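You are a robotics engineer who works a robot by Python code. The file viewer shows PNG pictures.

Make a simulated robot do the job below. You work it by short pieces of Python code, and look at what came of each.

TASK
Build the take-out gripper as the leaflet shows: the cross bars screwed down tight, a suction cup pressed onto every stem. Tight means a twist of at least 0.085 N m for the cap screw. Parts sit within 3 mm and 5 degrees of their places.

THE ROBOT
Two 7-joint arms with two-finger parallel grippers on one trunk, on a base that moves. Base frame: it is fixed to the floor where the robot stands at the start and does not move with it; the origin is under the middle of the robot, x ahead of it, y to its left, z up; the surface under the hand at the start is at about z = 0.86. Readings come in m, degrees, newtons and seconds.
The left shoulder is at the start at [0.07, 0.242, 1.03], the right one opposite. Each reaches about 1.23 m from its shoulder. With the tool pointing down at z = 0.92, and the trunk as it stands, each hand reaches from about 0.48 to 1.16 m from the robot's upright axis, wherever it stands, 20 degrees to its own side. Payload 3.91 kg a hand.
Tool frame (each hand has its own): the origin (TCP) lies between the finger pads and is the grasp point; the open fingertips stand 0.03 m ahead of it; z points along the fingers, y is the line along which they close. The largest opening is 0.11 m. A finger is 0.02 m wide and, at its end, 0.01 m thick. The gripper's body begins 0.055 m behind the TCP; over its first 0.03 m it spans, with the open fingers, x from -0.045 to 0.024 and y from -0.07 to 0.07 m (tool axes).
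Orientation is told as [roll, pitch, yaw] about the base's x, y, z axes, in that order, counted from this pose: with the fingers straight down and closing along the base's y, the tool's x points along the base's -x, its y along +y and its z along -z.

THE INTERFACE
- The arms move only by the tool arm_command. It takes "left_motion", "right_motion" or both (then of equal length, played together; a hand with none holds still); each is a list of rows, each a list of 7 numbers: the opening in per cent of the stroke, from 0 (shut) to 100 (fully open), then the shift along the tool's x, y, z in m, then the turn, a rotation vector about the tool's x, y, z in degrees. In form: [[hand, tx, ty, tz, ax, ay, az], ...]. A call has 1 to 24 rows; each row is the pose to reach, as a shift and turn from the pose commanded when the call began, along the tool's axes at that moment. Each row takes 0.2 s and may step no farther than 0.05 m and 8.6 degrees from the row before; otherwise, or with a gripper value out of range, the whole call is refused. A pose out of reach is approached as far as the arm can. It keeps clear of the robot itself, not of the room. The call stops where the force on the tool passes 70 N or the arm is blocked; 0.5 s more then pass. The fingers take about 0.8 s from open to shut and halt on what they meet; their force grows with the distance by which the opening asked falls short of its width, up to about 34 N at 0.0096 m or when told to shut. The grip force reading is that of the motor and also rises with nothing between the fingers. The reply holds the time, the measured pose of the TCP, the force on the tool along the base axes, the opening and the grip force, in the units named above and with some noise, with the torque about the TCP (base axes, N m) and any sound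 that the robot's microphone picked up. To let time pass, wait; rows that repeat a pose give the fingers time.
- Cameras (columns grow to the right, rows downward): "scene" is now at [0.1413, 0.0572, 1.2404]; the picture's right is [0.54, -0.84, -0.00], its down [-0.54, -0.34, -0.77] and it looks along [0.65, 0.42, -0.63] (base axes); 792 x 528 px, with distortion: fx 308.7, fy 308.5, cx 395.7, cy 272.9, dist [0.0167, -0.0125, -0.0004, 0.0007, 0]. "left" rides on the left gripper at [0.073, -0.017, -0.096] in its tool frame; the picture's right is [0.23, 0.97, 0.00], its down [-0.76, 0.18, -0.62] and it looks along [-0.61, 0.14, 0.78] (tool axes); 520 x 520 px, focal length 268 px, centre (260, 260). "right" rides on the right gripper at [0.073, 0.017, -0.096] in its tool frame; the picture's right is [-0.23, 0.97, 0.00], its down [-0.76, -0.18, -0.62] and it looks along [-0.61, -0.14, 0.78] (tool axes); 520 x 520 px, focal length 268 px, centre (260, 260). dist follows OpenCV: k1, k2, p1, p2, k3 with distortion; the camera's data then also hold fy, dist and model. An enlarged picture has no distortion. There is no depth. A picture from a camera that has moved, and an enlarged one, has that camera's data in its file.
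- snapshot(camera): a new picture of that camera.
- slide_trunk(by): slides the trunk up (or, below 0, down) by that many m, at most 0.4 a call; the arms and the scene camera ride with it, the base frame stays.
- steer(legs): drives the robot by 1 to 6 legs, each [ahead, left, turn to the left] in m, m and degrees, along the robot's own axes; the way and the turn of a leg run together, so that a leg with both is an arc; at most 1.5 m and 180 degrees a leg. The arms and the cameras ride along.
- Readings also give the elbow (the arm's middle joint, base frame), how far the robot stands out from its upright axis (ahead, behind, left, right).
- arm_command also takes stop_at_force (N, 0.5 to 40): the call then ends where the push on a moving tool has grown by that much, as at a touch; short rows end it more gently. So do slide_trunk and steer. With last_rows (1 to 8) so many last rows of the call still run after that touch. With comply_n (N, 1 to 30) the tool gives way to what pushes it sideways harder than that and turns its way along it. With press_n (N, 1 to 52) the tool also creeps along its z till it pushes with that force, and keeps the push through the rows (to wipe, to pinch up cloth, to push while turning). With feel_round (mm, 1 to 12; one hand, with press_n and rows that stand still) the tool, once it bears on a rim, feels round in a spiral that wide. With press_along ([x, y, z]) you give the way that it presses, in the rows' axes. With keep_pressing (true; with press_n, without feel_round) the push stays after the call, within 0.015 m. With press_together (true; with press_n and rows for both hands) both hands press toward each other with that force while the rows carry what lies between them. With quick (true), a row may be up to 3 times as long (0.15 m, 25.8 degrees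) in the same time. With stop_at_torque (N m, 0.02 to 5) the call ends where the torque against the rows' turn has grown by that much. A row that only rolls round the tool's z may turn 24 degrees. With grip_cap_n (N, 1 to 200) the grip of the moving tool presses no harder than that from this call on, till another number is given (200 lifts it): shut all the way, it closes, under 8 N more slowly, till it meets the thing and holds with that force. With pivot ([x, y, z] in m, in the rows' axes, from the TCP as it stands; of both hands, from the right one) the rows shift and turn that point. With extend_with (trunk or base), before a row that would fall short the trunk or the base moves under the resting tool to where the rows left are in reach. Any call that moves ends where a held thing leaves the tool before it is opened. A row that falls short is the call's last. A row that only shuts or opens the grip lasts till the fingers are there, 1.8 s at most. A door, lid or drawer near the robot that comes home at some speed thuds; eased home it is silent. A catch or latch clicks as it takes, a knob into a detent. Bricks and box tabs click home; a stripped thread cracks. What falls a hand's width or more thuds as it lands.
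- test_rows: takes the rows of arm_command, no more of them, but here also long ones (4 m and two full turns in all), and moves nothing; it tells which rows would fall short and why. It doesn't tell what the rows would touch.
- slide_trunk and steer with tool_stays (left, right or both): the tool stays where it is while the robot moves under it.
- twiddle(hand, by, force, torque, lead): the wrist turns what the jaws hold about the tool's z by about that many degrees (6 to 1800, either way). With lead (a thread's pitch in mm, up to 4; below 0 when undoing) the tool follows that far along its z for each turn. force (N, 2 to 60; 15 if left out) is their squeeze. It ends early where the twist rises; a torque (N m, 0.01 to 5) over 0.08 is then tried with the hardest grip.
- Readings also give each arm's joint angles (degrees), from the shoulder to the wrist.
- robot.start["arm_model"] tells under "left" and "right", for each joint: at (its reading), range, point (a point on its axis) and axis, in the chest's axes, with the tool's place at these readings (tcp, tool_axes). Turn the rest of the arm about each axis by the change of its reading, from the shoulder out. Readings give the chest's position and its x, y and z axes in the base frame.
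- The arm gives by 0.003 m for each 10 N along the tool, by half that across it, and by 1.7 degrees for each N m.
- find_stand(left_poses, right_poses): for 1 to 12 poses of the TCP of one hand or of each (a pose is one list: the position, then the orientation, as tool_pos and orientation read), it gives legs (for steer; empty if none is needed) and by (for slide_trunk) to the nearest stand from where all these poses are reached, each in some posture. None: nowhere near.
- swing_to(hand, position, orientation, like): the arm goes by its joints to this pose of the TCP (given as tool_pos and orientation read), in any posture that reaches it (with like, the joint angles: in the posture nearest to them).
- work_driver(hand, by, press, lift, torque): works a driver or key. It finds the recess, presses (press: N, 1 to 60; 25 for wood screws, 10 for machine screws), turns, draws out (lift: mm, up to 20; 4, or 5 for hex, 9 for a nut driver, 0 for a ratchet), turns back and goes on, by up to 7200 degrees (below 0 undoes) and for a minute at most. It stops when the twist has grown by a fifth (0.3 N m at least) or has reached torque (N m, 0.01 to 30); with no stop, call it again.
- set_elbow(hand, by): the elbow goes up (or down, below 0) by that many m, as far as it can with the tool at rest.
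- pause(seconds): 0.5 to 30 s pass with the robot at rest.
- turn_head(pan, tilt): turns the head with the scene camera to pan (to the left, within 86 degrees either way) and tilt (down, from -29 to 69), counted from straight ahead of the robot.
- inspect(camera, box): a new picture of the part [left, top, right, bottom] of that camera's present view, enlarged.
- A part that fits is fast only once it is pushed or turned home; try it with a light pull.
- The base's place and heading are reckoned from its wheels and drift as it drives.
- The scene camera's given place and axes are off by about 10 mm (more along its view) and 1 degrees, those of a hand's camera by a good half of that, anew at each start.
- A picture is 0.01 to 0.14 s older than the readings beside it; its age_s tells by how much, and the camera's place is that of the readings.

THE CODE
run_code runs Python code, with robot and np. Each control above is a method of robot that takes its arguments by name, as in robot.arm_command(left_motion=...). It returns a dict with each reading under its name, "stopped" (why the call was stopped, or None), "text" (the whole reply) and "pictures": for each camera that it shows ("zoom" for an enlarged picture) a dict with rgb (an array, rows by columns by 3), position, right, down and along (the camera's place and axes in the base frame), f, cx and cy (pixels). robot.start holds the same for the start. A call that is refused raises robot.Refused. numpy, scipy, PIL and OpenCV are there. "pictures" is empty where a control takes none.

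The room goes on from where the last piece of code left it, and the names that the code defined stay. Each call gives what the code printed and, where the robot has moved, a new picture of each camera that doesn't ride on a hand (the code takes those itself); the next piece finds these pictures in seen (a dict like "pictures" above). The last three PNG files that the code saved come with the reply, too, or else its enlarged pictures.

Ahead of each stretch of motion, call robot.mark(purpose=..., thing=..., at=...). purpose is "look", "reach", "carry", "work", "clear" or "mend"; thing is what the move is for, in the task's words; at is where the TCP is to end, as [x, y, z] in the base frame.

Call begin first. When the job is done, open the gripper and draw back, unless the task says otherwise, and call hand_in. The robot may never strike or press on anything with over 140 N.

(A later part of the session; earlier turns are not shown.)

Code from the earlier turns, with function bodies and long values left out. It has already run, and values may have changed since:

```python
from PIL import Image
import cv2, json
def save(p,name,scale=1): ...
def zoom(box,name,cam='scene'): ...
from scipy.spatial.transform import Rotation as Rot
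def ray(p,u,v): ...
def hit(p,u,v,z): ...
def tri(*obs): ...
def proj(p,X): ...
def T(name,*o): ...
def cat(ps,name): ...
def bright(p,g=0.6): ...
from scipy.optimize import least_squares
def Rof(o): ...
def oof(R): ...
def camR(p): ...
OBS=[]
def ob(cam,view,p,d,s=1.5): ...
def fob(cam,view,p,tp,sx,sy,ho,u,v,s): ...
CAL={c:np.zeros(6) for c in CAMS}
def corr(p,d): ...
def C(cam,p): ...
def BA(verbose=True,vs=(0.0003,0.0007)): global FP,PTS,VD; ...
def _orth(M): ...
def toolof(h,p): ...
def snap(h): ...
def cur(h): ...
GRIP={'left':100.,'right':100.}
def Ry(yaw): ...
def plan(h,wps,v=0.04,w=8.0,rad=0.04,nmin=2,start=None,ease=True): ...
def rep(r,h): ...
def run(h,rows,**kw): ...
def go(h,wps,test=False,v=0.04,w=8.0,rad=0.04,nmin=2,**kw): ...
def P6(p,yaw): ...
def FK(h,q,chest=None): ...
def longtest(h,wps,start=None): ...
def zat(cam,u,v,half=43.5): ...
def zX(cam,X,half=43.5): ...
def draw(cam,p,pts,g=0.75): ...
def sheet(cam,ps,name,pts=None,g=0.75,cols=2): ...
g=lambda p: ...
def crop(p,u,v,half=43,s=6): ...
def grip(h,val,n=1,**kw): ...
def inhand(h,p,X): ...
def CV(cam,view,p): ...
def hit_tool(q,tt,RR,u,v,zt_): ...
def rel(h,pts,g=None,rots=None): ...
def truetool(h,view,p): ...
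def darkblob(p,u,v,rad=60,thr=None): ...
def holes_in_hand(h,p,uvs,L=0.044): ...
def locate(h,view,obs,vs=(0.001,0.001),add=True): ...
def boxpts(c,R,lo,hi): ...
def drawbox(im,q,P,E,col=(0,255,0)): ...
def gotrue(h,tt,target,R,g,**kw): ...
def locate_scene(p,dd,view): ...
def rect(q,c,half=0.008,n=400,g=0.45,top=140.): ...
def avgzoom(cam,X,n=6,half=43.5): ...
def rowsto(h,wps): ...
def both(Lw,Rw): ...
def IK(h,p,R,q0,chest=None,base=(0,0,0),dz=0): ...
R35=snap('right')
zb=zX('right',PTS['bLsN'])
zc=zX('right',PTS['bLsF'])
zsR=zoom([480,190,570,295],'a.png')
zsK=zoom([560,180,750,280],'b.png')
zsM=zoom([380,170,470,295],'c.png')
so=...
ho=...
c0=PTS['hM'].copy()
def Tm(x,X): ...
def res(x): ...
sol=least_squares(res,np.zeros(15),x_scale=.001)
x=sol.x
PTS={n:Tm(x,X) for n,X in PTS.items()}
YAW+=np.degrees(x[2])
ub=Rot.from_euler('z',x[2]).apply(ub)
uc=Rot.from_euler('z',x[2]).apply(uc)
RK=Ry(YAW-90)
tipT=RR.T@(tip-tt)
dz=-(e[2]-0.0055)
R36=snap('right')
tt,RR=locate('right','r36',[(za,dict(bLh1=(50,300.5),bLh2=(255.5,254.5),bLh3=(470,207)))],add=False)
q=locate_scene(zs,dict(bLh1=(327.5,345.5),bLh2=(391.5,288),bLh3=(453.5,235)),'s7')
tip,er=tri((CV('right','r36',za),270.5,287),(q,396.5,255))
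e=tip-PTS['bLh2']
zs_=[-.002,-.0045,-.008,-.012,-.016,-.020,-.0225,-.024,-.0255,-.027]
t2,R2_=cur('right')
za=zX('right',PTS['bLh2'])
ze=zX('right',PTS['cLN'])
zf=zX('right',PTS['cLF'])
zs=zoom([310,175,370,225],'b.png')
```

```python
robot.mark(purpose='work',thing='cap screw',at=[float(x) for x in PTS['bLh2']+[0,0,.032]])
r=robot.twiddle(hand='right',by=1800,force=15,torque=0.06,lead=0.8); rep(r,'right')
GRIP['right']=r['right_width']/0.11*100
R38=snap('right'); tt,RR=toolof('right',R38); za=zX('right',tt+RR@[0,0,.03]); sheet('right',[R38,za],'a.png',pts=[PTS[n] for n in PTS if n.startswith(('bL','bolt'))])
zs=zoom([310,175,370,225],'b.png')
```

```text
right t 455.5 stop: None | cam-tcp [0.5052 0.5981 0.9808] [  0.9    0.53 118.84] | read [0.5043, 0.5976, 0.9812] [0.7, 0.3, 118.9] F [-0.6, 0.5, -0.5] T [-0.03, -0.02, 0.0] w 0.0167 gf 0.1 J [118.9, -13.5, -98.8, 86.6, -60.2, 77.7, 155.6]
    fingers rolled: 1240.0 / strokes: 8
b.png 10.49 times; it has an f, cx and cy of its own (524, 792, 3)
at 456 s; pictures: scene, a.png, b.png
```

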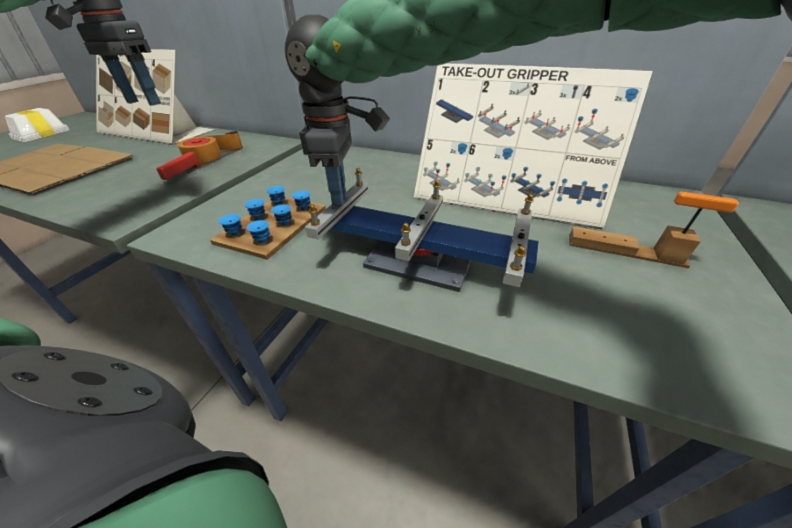

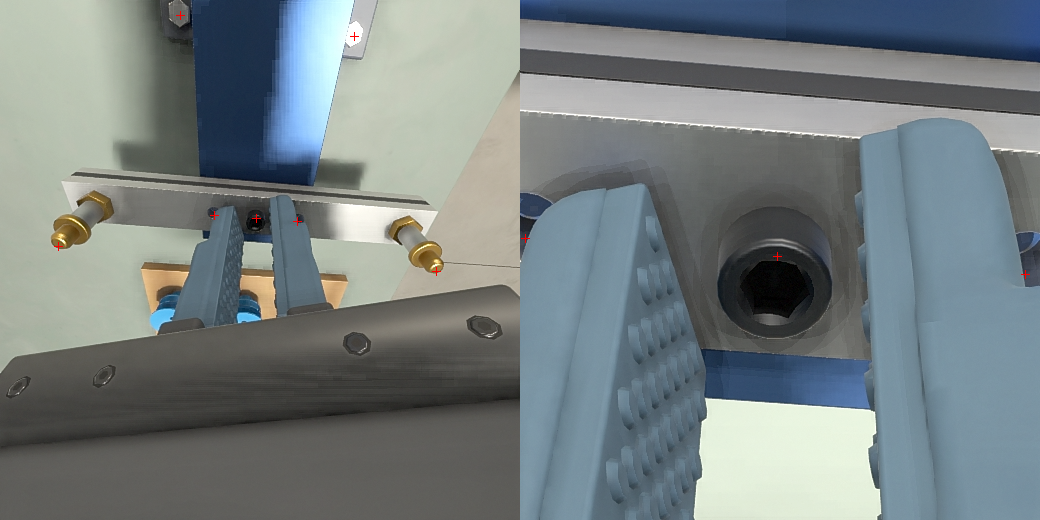

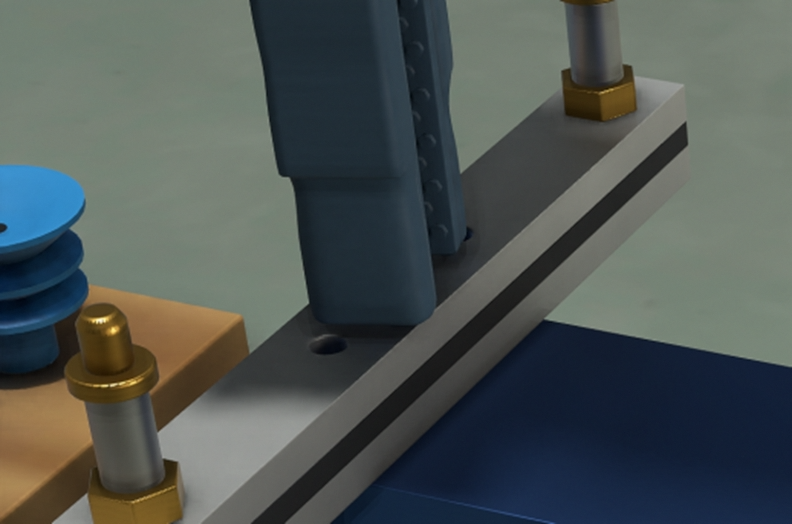

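```python
zb=zX('right',PTS['bLsN']); zc=zX('right',PTS['bLsF']); zd=zX('right',PTS['bolt2']); ze=zX('right',PTS['bolt3'])
sheet('right',[zb,zc,zd,ze],'a.png',pts=[PTS[n] for n in PTS if n.startswith(('bL','bolt'))])
```

```text
at 456 s; pictures: a.png
```

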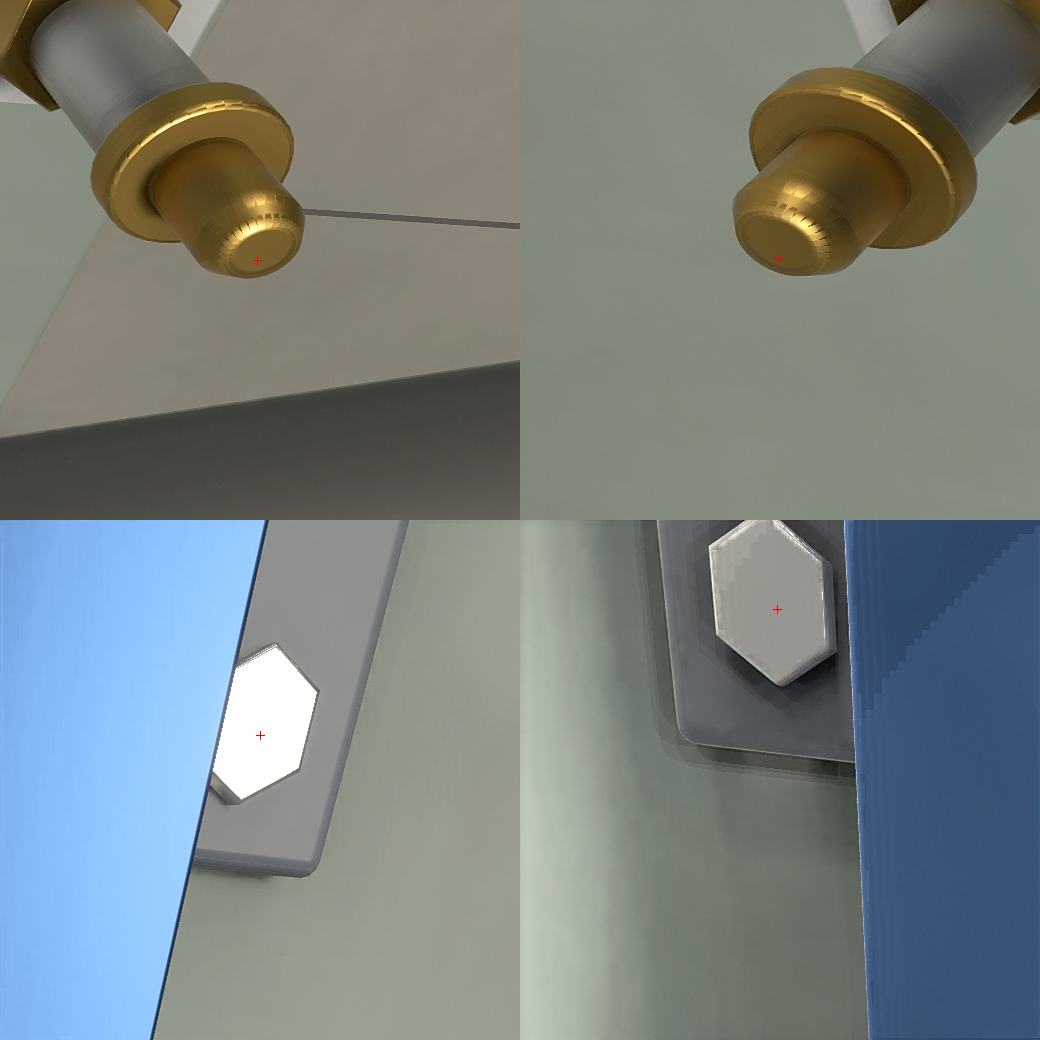

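```python
tt,RR=locate('right','r38',[(zb,dict(bLsN=(261,250))),(zc,dict(bLsF=(260,245))),(zd,dict(bolt2=(259,203))),(ze,dict(bolt3=(249,79)))],add=False)
q=CV('right','r38',za); hs=np.linspace(.004,.012,81); vv=[proj(q,PTS['hL']+[0,0,.02+h_])[1] for h_ in hs]; hh=np.interp(290,vv,hs); print('head top over bar',hh*1000)
e=tt+RR@[0,0,.028]-PTS['hL']; tips=(tt+RR@[0,0,.03])[2]-PTS['bLh2'][2]; print('axis err',e*1000,'tips over bar',1000*tips)
```

```text
locate r38 res [-1.9 -2.5 -2.8  2.9  0.5  0.2  5.7 -0.8] true-cam [-0.2   0.72  0.38] [0.505  0.5989 0.9812] [  0.92   0.51 118.76]
head top over bar 6.898045924794956
axis err [ 0.3437 -0.0616 23.8277] tips over bar 1.8012540384315656
at 456 s; pictures: none, as the robot has not moved
```

```python
t,R=cur('right'); K=PTS['keyhole']
robot.mark(purpose='reach',thing='hex key',at=[float(K[0]),float(K[1]),.993])
W=[(t+[0,0,0.10],Ry(135),22),((K[0],K[1],1.09),Ry(YAW-90-6),36),((K[0],K[1],1.045),RK,36)]
rows=plan('right',W,v=0.045,w=8.5,rad=0.04); print(len(rows))
if len(rows)>24:
    W[0]=(t+[0,0,0.10],Ry(140),22); rows=plan('right',W,v=0.048,w=8.55,rad=0.04); print(len(rows))
r=run('right',rows)
R39=snap('right'); hb=boxpts([K[0],K[1],0],np.array([uc,ub,[0,0,1]]).T,(-.008,-.04,.967),(.008,.04,.985))
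za=zX('right',[K[0],K[1],.98],130); im1=draw('right',za,[K]); drawbox(im1,C('right',za),*hb)
Image.fromarray(np.hstack([draw('right',R39,[PTS[n] for n in PTS if n.startswith('k')]),im1])).save('a.png')
zs=zoom([640,130,790,280],'b.png')
```

```text
22
right t 460.4 stop: None | cam-tcp [0.7809 0.0562 1.0448] [  0.14   0.13 -79.11] | read [0.7806, 0.0543, 1.0441] [0.1, 0.0, -79.1] F [-0.5, -0.3, 0.1] T [-0.02, 0.0, -0.03] w 0.0398 gf 0.0 J [102.5, 36.1, -84.3, 94.4, -79.0, 101.7, -41.0]
    right joints allow a turn about the tool's z of: [220.0, -130.0]
b.png 3.45 times; it has an f, cx and cy of its own (524, 792, 3)
at 460 s; pictures: scene, a.png, b.png
```

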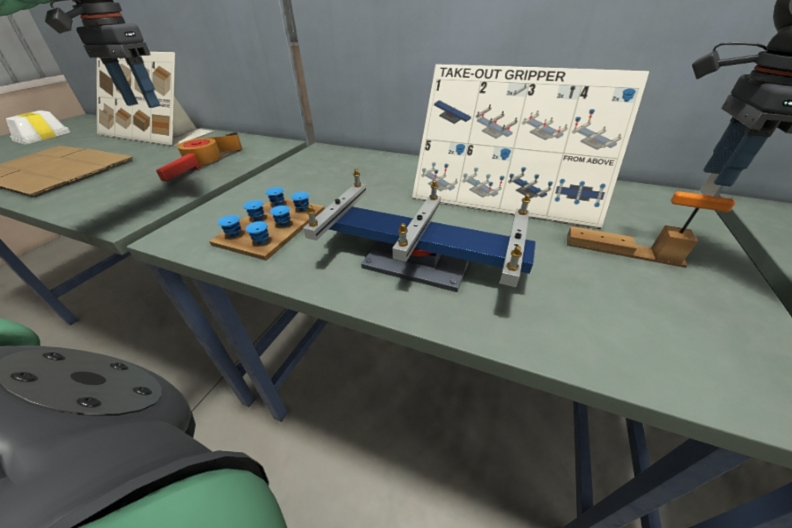

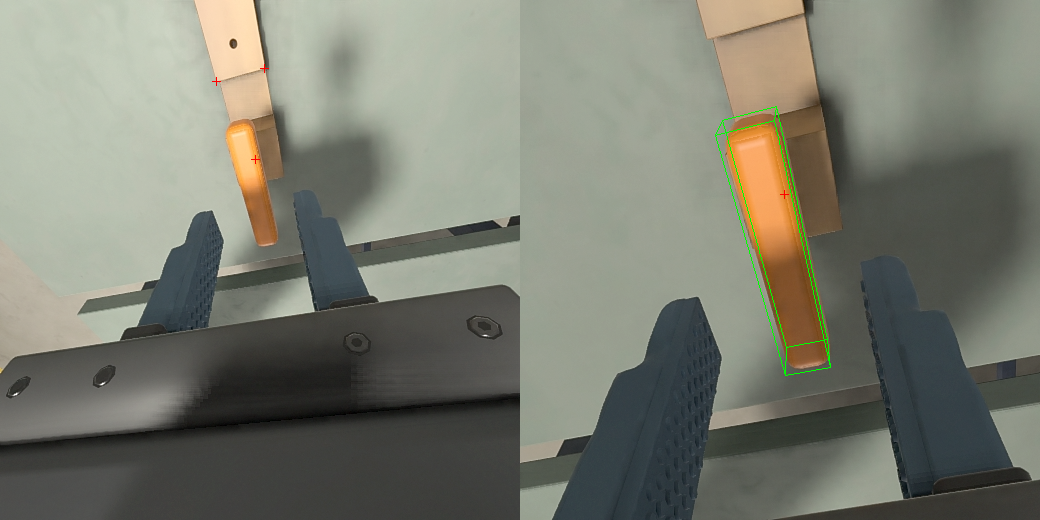

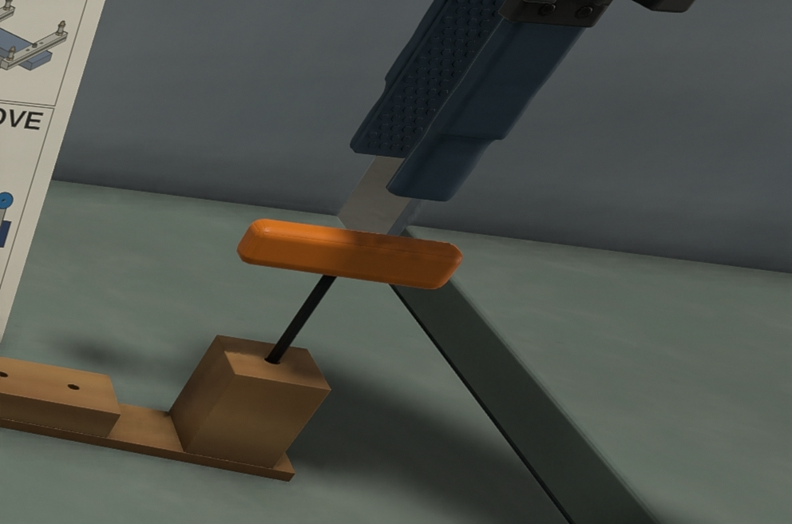

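```python
def orange(p):
    hsv=cv2.cvtColor(p['rgb'].astype(np.uint8),cv2.COLOR_RGB2HSV); return hsv
zq=zX('right',[K[0],K[1],.98],75); save(zq,'a.png')
zs=zoom([665,180,745,235],'b.png')
for p,pts in ((zq,[(240,100),(260,250),(290,440),(330,150),(225,20)]),(zs,[(400,200),(300,150),(600,260),(200,500),(450,40)])):
    h=orange(p); print([tuple(int(a) for a in h[v,u]) for u,v in pts])
```

```text
b.png 9.51 times; it has an f, cx and cy of its own (524, 792, 3)
[(13, 179, 248), (12, 196, 143), (11, 172, 113), (14, 129, 75), (12, 192, 149)]
[(13, 210, 85), (14, 215, 204), (14, 211, 87), (15, 129, 67), (26, 27, 75)]
at 460 s; pictures: a.png, b.png
```

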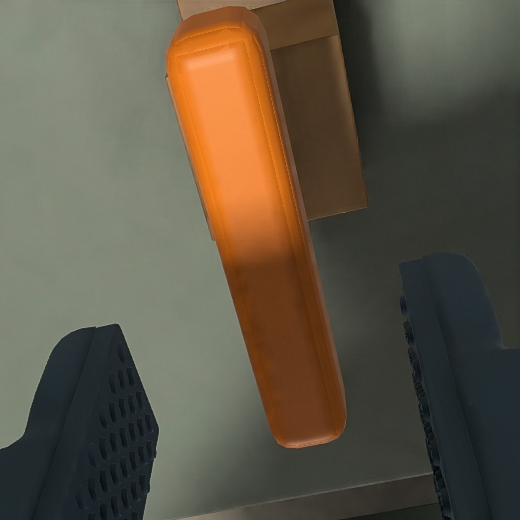

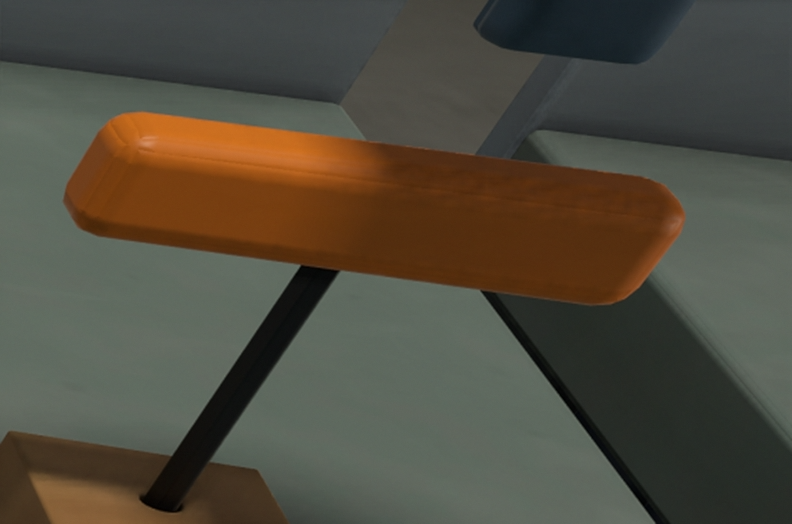

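```python
def omask(p,sat=158):
    h=orange(p); m=((h[...,0]>=7)&(h[...,0]<=18)&(h[...,1]>sat)).astype(np.uint8)
    m=cv2.morphologyEx(m,cv2.MORPH_OPEN,np.ones((7,7),np.uint8)); n,lab,stt,_=cv2.connectedComponentsWithStats(m); return lab==1+np.argmax(stt[1:,4])
angs=np.linspace(0,2*np.pi,72,endpoint=False); DIRS=np.c_[np.cos(angs),np.sin(angs)]
def support(m): v,u=np.nonzero(m); return (np.c_[u,v]@DIRS.T).max(axis=0)+0.5
k=np.arange(300)+.5; SPH=np.c_[np.sqrt(1-(1-2*k/300)**2)*np.cos(k*2.399963),np.sqrt(1-(1-2*k/300)**2)*np.sin(k*2.399963),1-2*k/300]
def projN(q,P):
    d=P-q['position']; zz=d@q['along']; return np.c_[q['cx']+q['f']*(d@q['right'])/zz,q['cy']+q['f']*(d@q['down'])/zz]
def hpts(dim):
    L,W,H,r_=dim; return np.concatenate([np.array([sx*(W/2-r_),sy*(L/2-r_),sz*(H/2-r_)])+r_*SPH for sx in(-1,1) for sy in(-1,1) for sz in(-1,1)])
zk1=zX('right',PTS['kNR']); 
tt,RR=locate('right','r39',[(R39,dict(kNR=(217.5,81.5),kFR=(265.5,68.5)))],add=False)
qs=locate_scene(zs,dict(keyhole=(161,501)),'s8'); qh=CV('right','r39',zq)
V=[(qh,support(omask(zq))),(qs,support(omask(zs)))]
Rw=np.array([uc,ub,[0,0,1]]).T
def res(x):
    R=Rw@Rot.from_rotvec(x[3:6]).as_matrix(); P=x[:3]+hpts(x[6:10])@R.T
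    return np.concatenate([((projN(q,P)@DIRS.T).max(axis=0)-s_)/2 for q,s_ in V]+[x[3:5]/0.02])
sol=least_squares(res,np.r_[K[0],K[1],.976,0,0,0,.08,.015,.018,.004],x_scale=.001,loss='soft_l1'); x=sol.x
print(x[:3],np.degrees(x[3:6]),x[6:]*1000,np.abs(res(x)).mean()); print('vs hole',(x[:3]-K)*1000); HD=x[6:10]; Hc=x[:3]; Hyaw=np.degrees(x[5]); print('in tool',RR.T@(Hc-tt)*1000)
```

```text
locate r39 res [-0.8  0.2 -0.3 -0.4] true-cam [-0.68  0.24  0.05] [0.7802 0.0564 1.0448] [  0.13   0.13 -79.11]
scene res [-0.  0.]
[0.7789 0.0551 0.976 ] [0.3102 0.1443 0.2388] [79.6687 15.383  19.6288  4.9233] 0.5179008628484506
vs hole [ 0.2161  0.0197 59.7277]
in tool [-1.2263 -1.6938 68.8031]
at 460 s; pictures: 715_zoom.png
```

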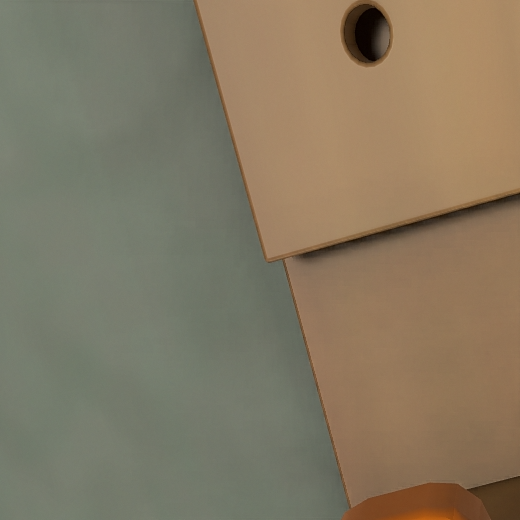

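```python
tgt=Hc+[0,0,.015]; lat=(tgt-tt)*[1,1,0]; RK2=Ry(YAW-90+Hyaw)
r=gotrue('right',tt,tgt-0.3*lat,RK2,26,v=0.015)
R40=snap('right'); zq=zX('right',Hc,110); zs=zoom([665,180,745,235],'b.png'); zk1=zX('right',PTS['kNR'])
sheet('right',[zq,zk1],'a.png',pts=[PTS[n] for n in PTS if n.startswith('k')])
```

```text
right t 462.3 stop: None | cam-tcp [0.7813 0.0555 0.9893] [ -0.03   0.43 -78.96] | read [0.7807, 0.055, 0.9894] [0.1, 0.4, -78.9] F [0.3, 0.1, -0.4] T [-0.01, 0.0, 0.01] w 0.0289 gf 0.1 J [99.1, 37.1, -85.4, 96.5, -81.7, 98.6, -40.6]
    right joints allow a turn about the tool's z of: [210.0, -130.0]
b.png 9.51 times; it has an f, cx and cy of its own (524, 792, 3)
at 462 s; pictures: scene, b.png, a.png
```

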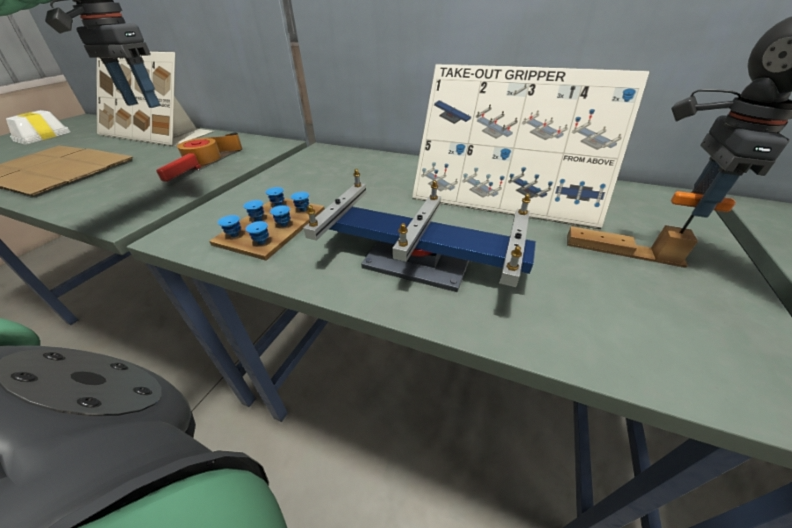

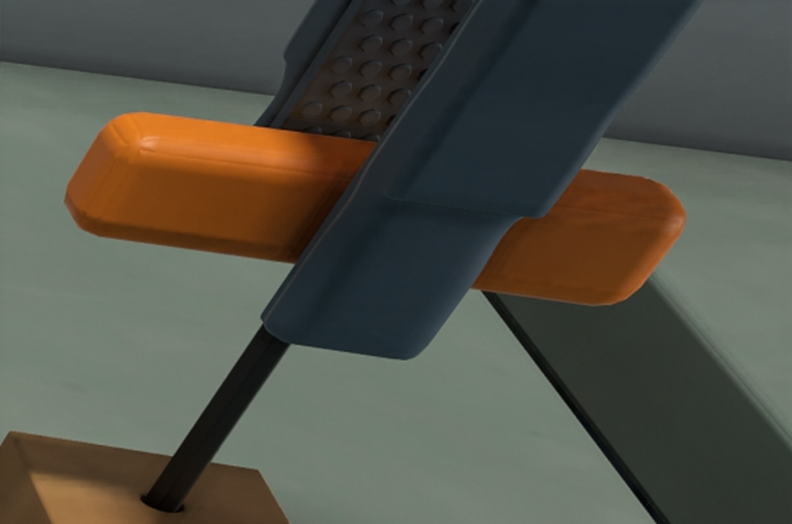

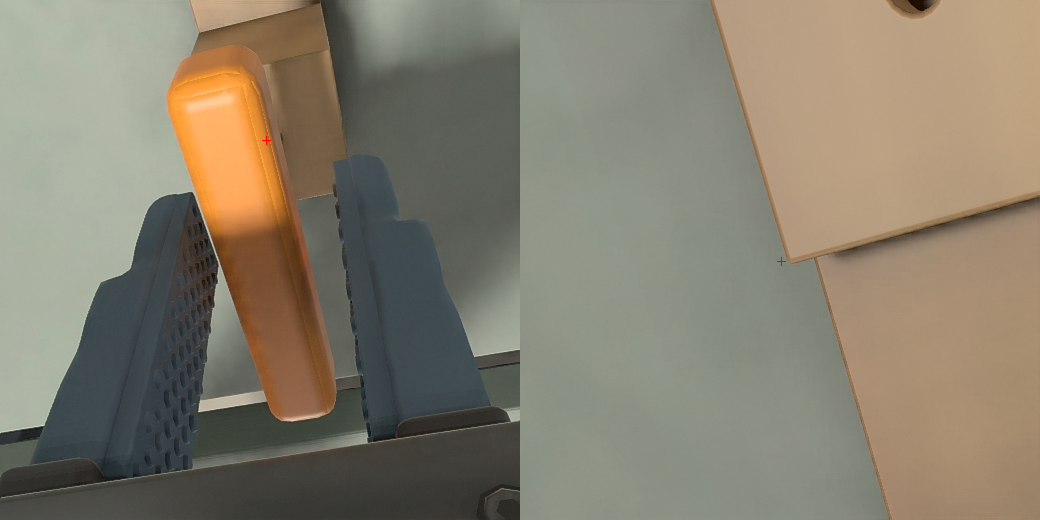

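```python
def fit_handle(p,z0=0.014,fixrot=False):
    q=C('right',p); t,R=toolof('right',p); s_=support(omask(p)); P0=hpts(HD)@Rot.from_euler('z',90,degrees=True).as_matrix().T
    def res(x):
        P=t+(x[:3]+P0@Rot.from_rotvec(x[3:6]).as_matrix().T)@R.T
        return np.concatenate([((projN(q,P)@DIRS.T).max(axis=0)-s_)/1.5,x[3:5]/0.01,[(x[2]-z0)/0.001]])
    sol=least_squares(res,np.r_[0,0,z0,0,0,0],x_scale=.001,loss='soft_l1'); print('handle in tool',sol.x[:3]*1000,np.degrees(sol.x[3:]),np.abs(res(sol.x)).mean()); return sol.x
x=fit_handle(zq,z0=cur('right')[0][2]-Hc[2])
d=[float(x[0]*.6),float(x[1]*.6),0.]
r=run('right',[[22]+d+[0,0,0],[0]+d+[0,0,0]])
R41=snap('right'); Tkey=cur('right'); zq=zX('right',Hc,110); xg=fit_handle(zq,z0=Tkey[0][2]-Hc[2]); zk41=zX('right',PTS['kNR']); zs41=zoom([665,180,745,235],'b.png')
sheet('right',[zq,zk41],'a.png',pts=[PTS[n] for n in PTS if n.startswith('k')])
```

```text
handle in tool [-0.398  -1.3958 13.997 ] [-0.0992 -0.0941  0.291 ] 0.5008814579406207
right t 463.1 stop: None | cam-tcp [0.7789 0.0548 0.9887] [ -0.04   0.34 -79.01] | read [0.7795, 0.0543, 0.9896] [0.0, 0.3, -78.9] F [0.7, 0.2, 0.5] T [-0.01, 0.03, -0.01] w 0.0153 gf 33.8 J [99.1, 37.1, -85.3, 96.7, -81.6, 98.7, -40.5]
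    right joints allow a turn about the tool's z of: [210.0, -130.0]
handle in tool [-0.835  -3.2776 17.8238] [-2.4661  0.2437  4.6768] 2.7583416936357343
b.png 9.51 times; it has an f, cx and cy of its own (524, 792, 3)
at 463 s; pictures: scene, b.png, a.png
```

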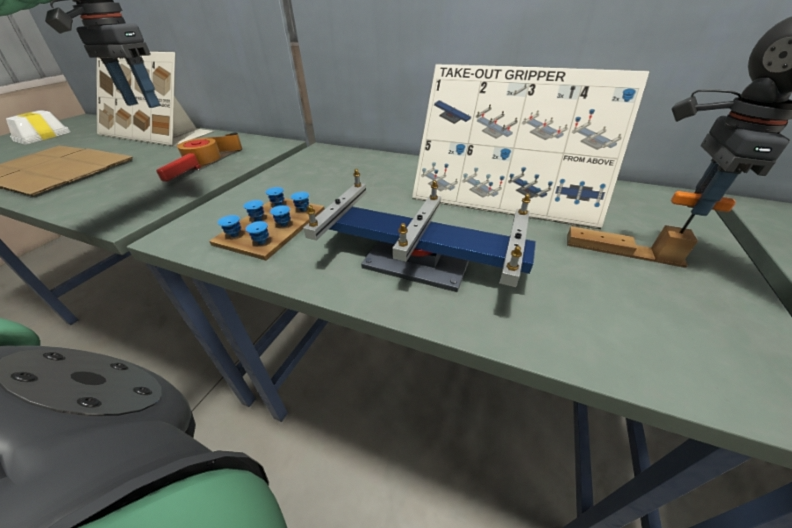

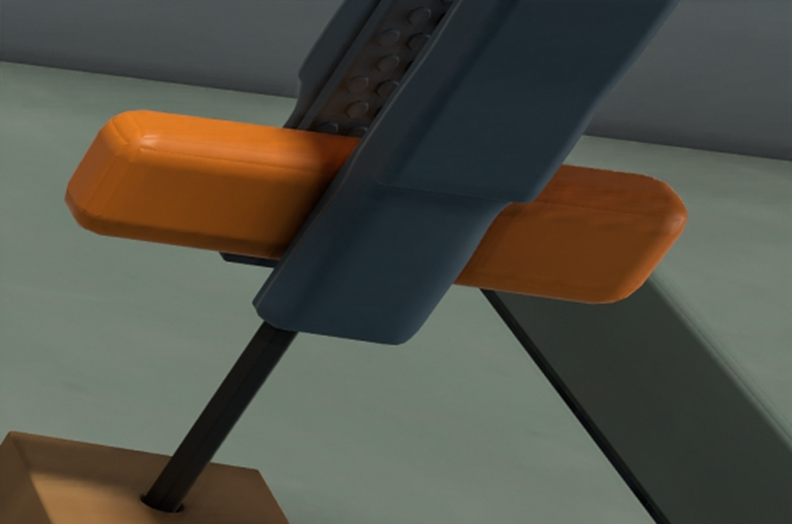

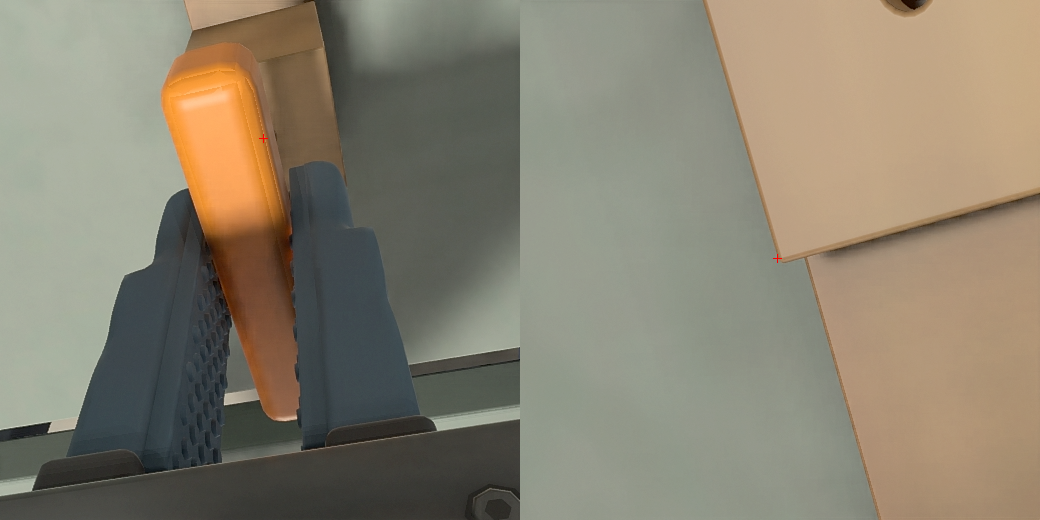

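```python
t,R=cur('right'); headR=PTS['hR']+[0,0,.026]
W=[(t+[0,0,0.065],R,0),(t+[0,0,0.15],R,0),(headR+[0,0,.185],RK,0),(headR+[0,0,.124+.012],RK,0)]
rows=go('right',W,test=True,v=0.032,rad=[0.005,0.05,0.03])
robot.mark(purpose='carry',thing='hex key',at=[float(x) for x in headR+[0,0,.125]])
r=run('right',rows)
R42=snap('right'); tt,RR=toolof('right',R42); za=zX('right',tt+RR@[0,0,.11]); zb=zX('right',PTS['bRsN']); zc=zX('right',PTS['bRsF']); zd=zX('right',PTS['bolt1'])
sheet('right',[R42,za,zb,zc],'a.png',pts=[PTS[n] for n in PTS if n.startswith(('bR','bolt','cR'))]+[tt+RR@[0,0,.114],headR])
zs=zoom([480,170,570,280],'b.png')
```

```text
17 every row is in reach
right t 467.0 stop: None | cam-tcp [0.5627 0.2866 1.0927] [  0.03  -0.02 -79.6 ] | read [0.5638, 0.2856, 1.0924] [0.1, -0.1, -79.5] F [1.3, 0.2, 0.1] T [0.01, -0.03, -0.01] w 0.0153 gf 34.4 J [115.6, 20.5, -87.9, 109.1, -64.1, 92.2, -10.8]
    right joints allow a turn about the tool's z of: [230.0, -160.0]
b.png 4.78 times; it has an f, cx and cy of its own (524, 792, 3)
at 467 s; pictures: scene, a.png, b.png
```

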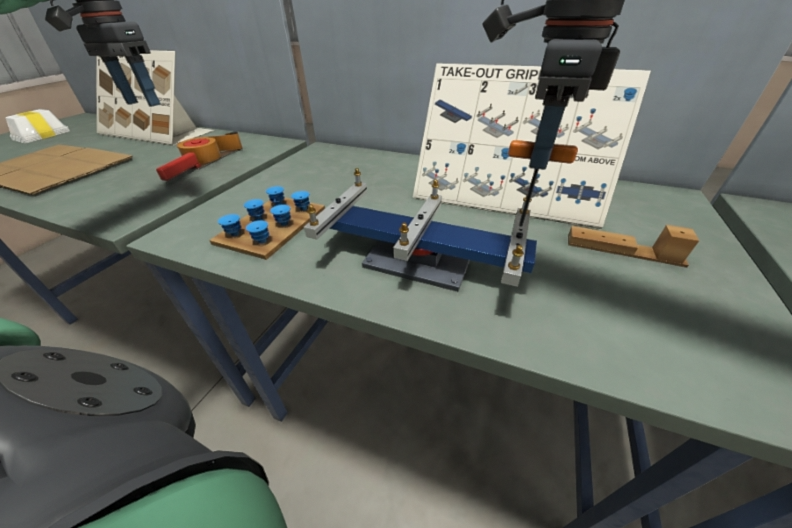

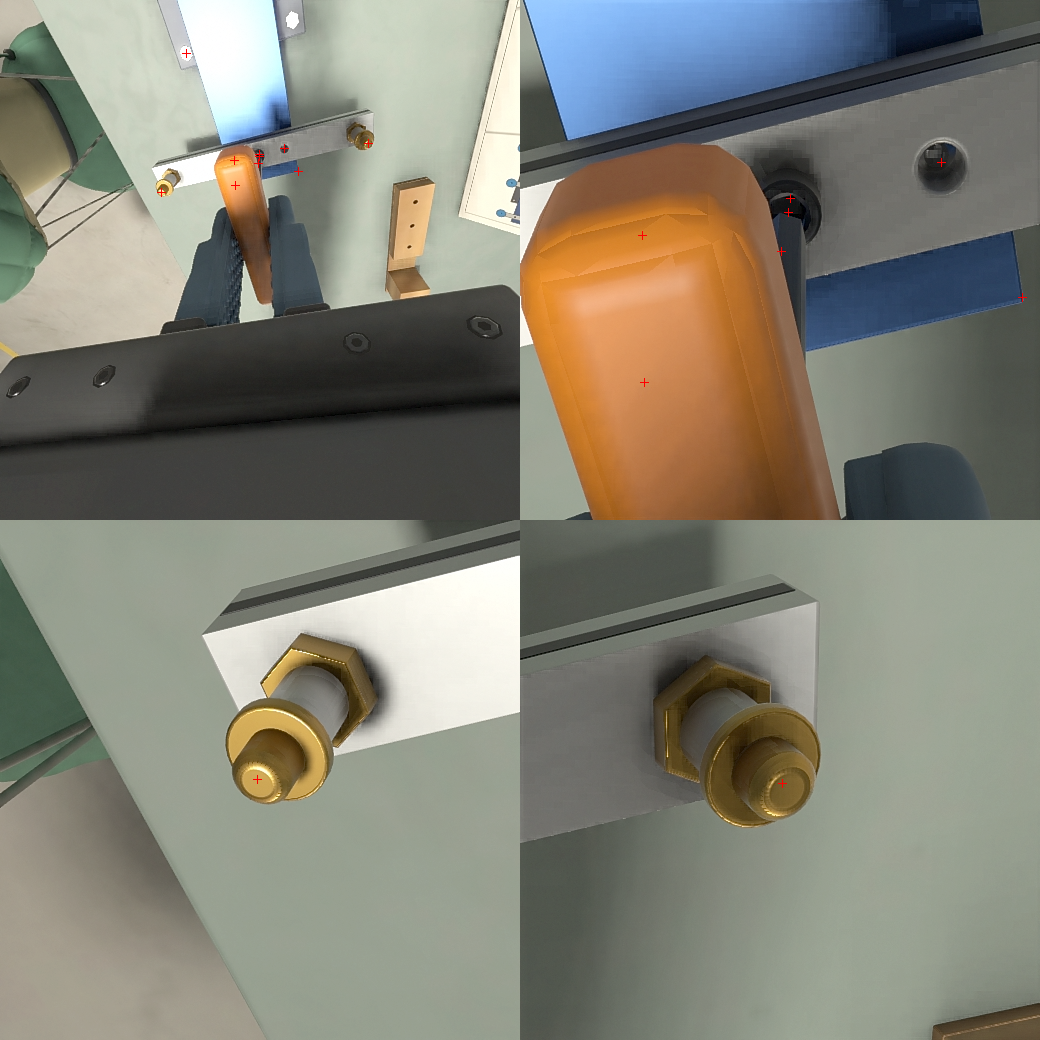

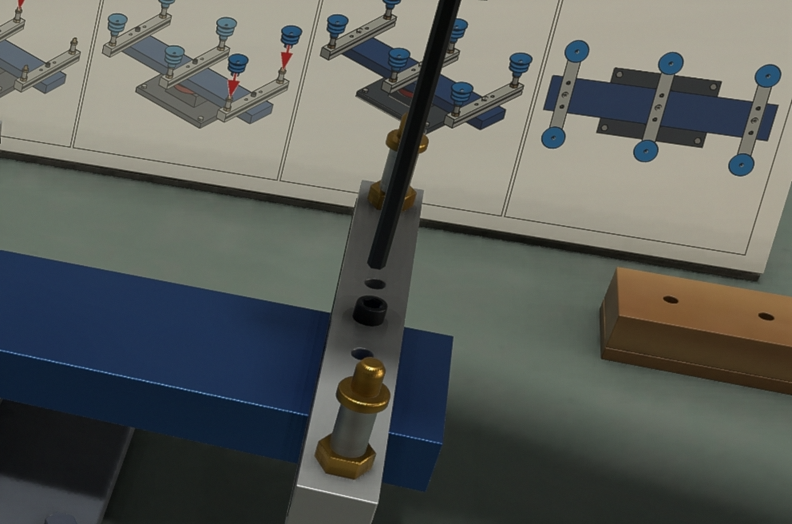

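```python
zs2=zoom([500,210,545,250],'b.png')
im=cv2.resize(za['rgb'][150:310,190:350],None,fx=5,fy=5,interpolation=cv2.INTER_CUBIC); Image.fromarray((255*np.clip(im/120.,0,1)**0.6).astype(np.uint8)).save('a.png')
```

```text
b.png 13.13 times; it has an f, cx and cy of its own (524, 792, 3)
at 467 s; pictures: b.png, a.png
```

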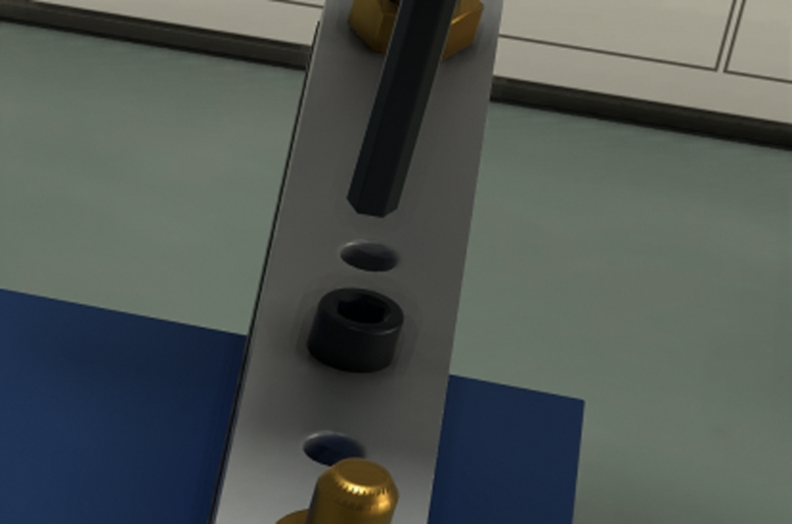

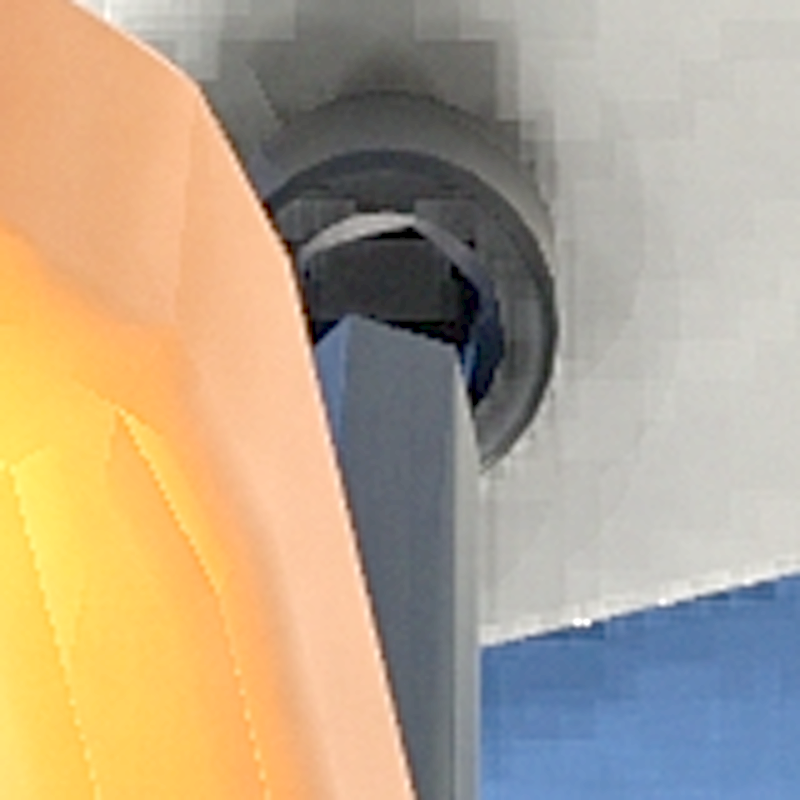

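```python
for a in 'LMR': PTS['head'+a]=PTS['h'+a]+[0,0,.026]
tt,RR=locate('right','r42',[(za,dict(bRh3=(422,167),headR=(266.6,213.6),cRF=(503,302))),(zb,dict(bRsN=(258,260))),(zc,dict(bRsF=(265,270)))],add=False)
q=locate_scene(zs2,dict(bRh3=(369.5,255.5),headR=(361.5,309),bRsN=(361,472),cRF=(584,400)),'s9')
tip,er=tri((CV('right','r42',za),265,234),(q,373,203)); keyT=RR.T@(tip-tt); e=tip-PTS['headR']; print(er,'key tip in tool',keyT*1000,'to head',e*1000)
dz=-(e[2]-0.0065)
r=run('right',rel('right',[(-e[0]*.5,-e[1]*.5,dz*.4),(-e[0]*.8,-e[1]*.8,dz*.8),(-e[0]*.8,-e[1]*.8,dz)]))
def keyview(a):
    global za,zb,zc,zs2,Rn
    Rn=snap('right'); za=zX('right',PTS['head'+a]); zb=zX('right',PTS['b%ssN'%a]); zc=zX('right',PTS['b%ssF'%a])
    u,v=proj(C('scene',snap('scene')),PTS['head'+a]); zs2=zoom([int(u-27),int(v-22),int(u+27),int(v+14)],'b.png')
    sheet('right',[za,zb,zc],'a.png',pts=[PTS[n] for n in PTS if n.startswith(('b'+a+'h3','b'+a+'s','c'+a))],g=0.6,cols=3)
keyview('R')
```

```text
locate r42 res [-0.2 -1.3  2.1  1.9  0.3 -0.8 -0.4  2.2 -1.5 -2. ] true-cam [-0.08  0.38 -0.47] [0.5626 0.287  1.0922] [  0.    -0.01 -79.53]
scene res [-1.7  0.3  0.4 -2.2  0.9  1.4  0.2  0.3]
[0.0, 0.0] key tip in tool [ -0.9475   0.2498 123.3378] to head [-0.337   1.9577 13.693 ]
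right t 467.8 stop: None | cam-tcp [0.5631 0.282  1.0836] [  0.15   0.01 -79.69] | read [0.5642, 0.2828, 1.0844] [0.1, -0.1, -79.5] F [-0.3, 0.7, -1.0] T [0.01, 0.0, 0.02] w 0.0153 gf 34.2 J [115.1, 20.9, -88.3, 109.7, -64.8, 91.8, -10.8]
    right joints allow a turn about the tool's z of: [230.0, -160.0]
b.png 14.57 times; it has an f, cx and cy of its own (524, 792, 3)
at 468 s; pictures: scene, b.png, a.png
```

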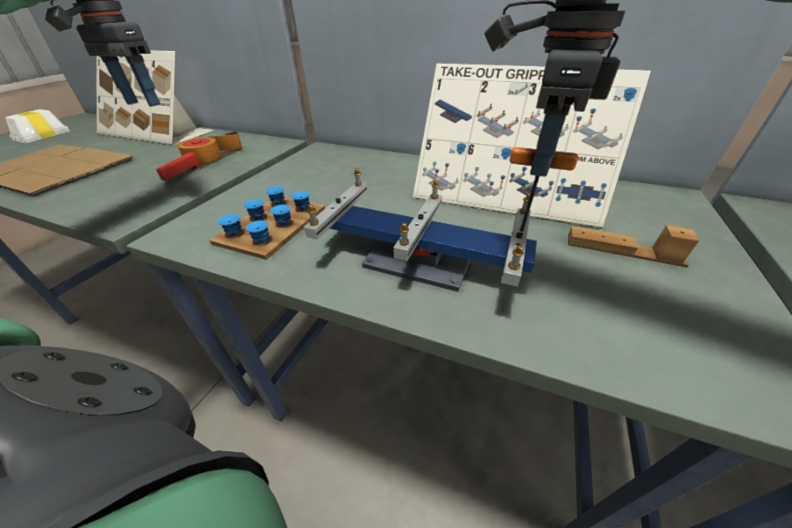

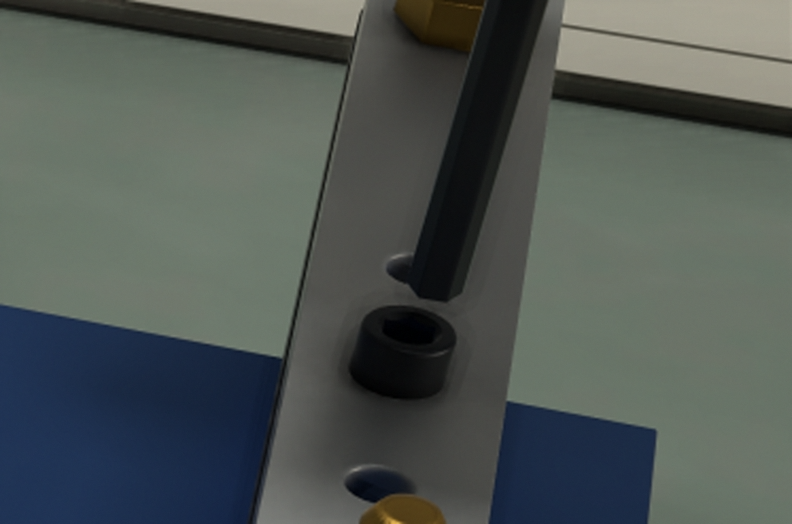

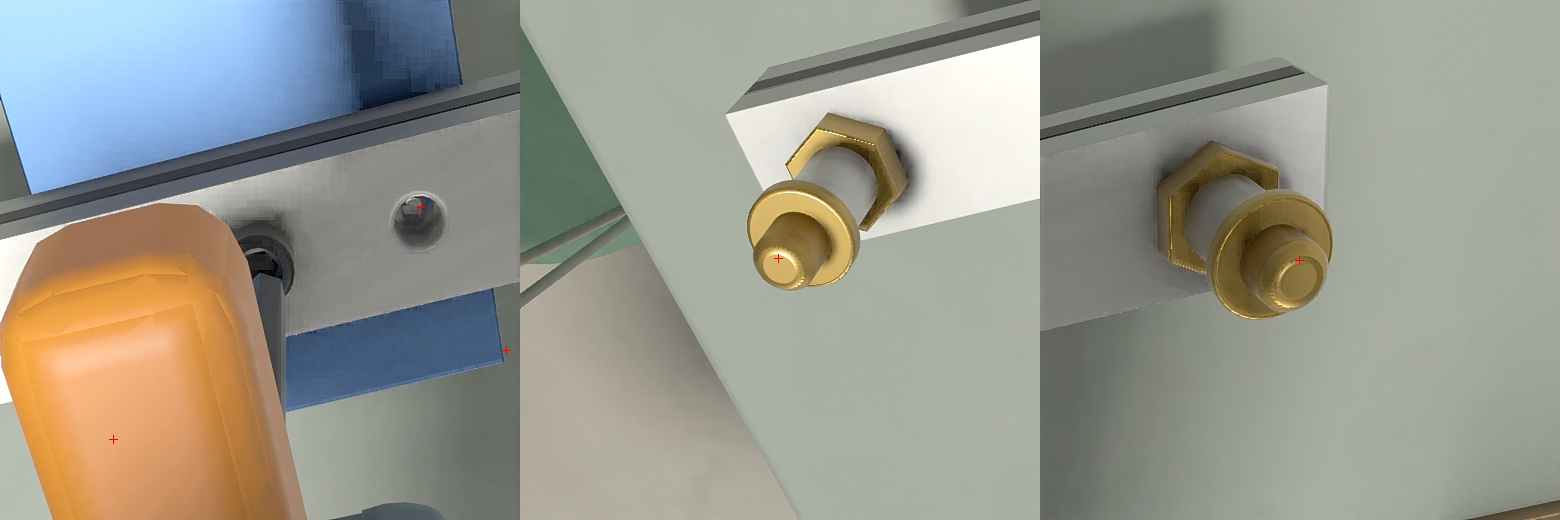

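```python
tt,RR=locate('right','r43',[(za,dict(bRh3=(418,220),cRF=(502,363))),(zb,dict(bRsN=(260,269))),(zc,dict(bRsF=(258,280)))],add=False)
e=tt+RR@keyT-PTS['headR']; print('to head',e*1000)
if np.linalg.norm(e[:2])>0.0013:
    r=run('right',rel('right',[(-e[0]*.55,-e[1]*.55,0.0)]))
    t2,R2_=cur('right'); print('now',1000*(t2+(tt-toolof('right',Rn)[0])+R2_@keyT-PTS['headR']))
    keyview('R')
```

```text
locate r43 res [ 1.5  1.1  2.2 -1.  -0.8  1.9 -2.1 -2.3] true-cam [ 0.2   1.67 -0.42] [0.5633 0.2837 1.0832] [  0.15   0.03 -79.62]
to head [ 0.6147 -1.2154  4.6695]
right t 468.4 stop: None | cam-tcp [0.5638 0.2843 1.0834] [  0.11  -0.02 -79.58] | read [0.5638, 0.2846, 1.0845] [0.1, -0.1, -79.5] F [-0.1, 0.9, 0.1] T [-0.01, -0.03, -0.05] w 0.0153 gf 33.7 J [115.1, 20.7, -88.2, 109.6, -64.7, 91.8, -10.7]
    right joints allow a turn about the tool's z of: [230.0, -160.0]
now [1.2463 0.9768 4.4303]
b.png 14.57 times; it has an f, cx and cy of its own (524, 792, 3)
at 468 s; pictures: scene, b.png, a.png
```

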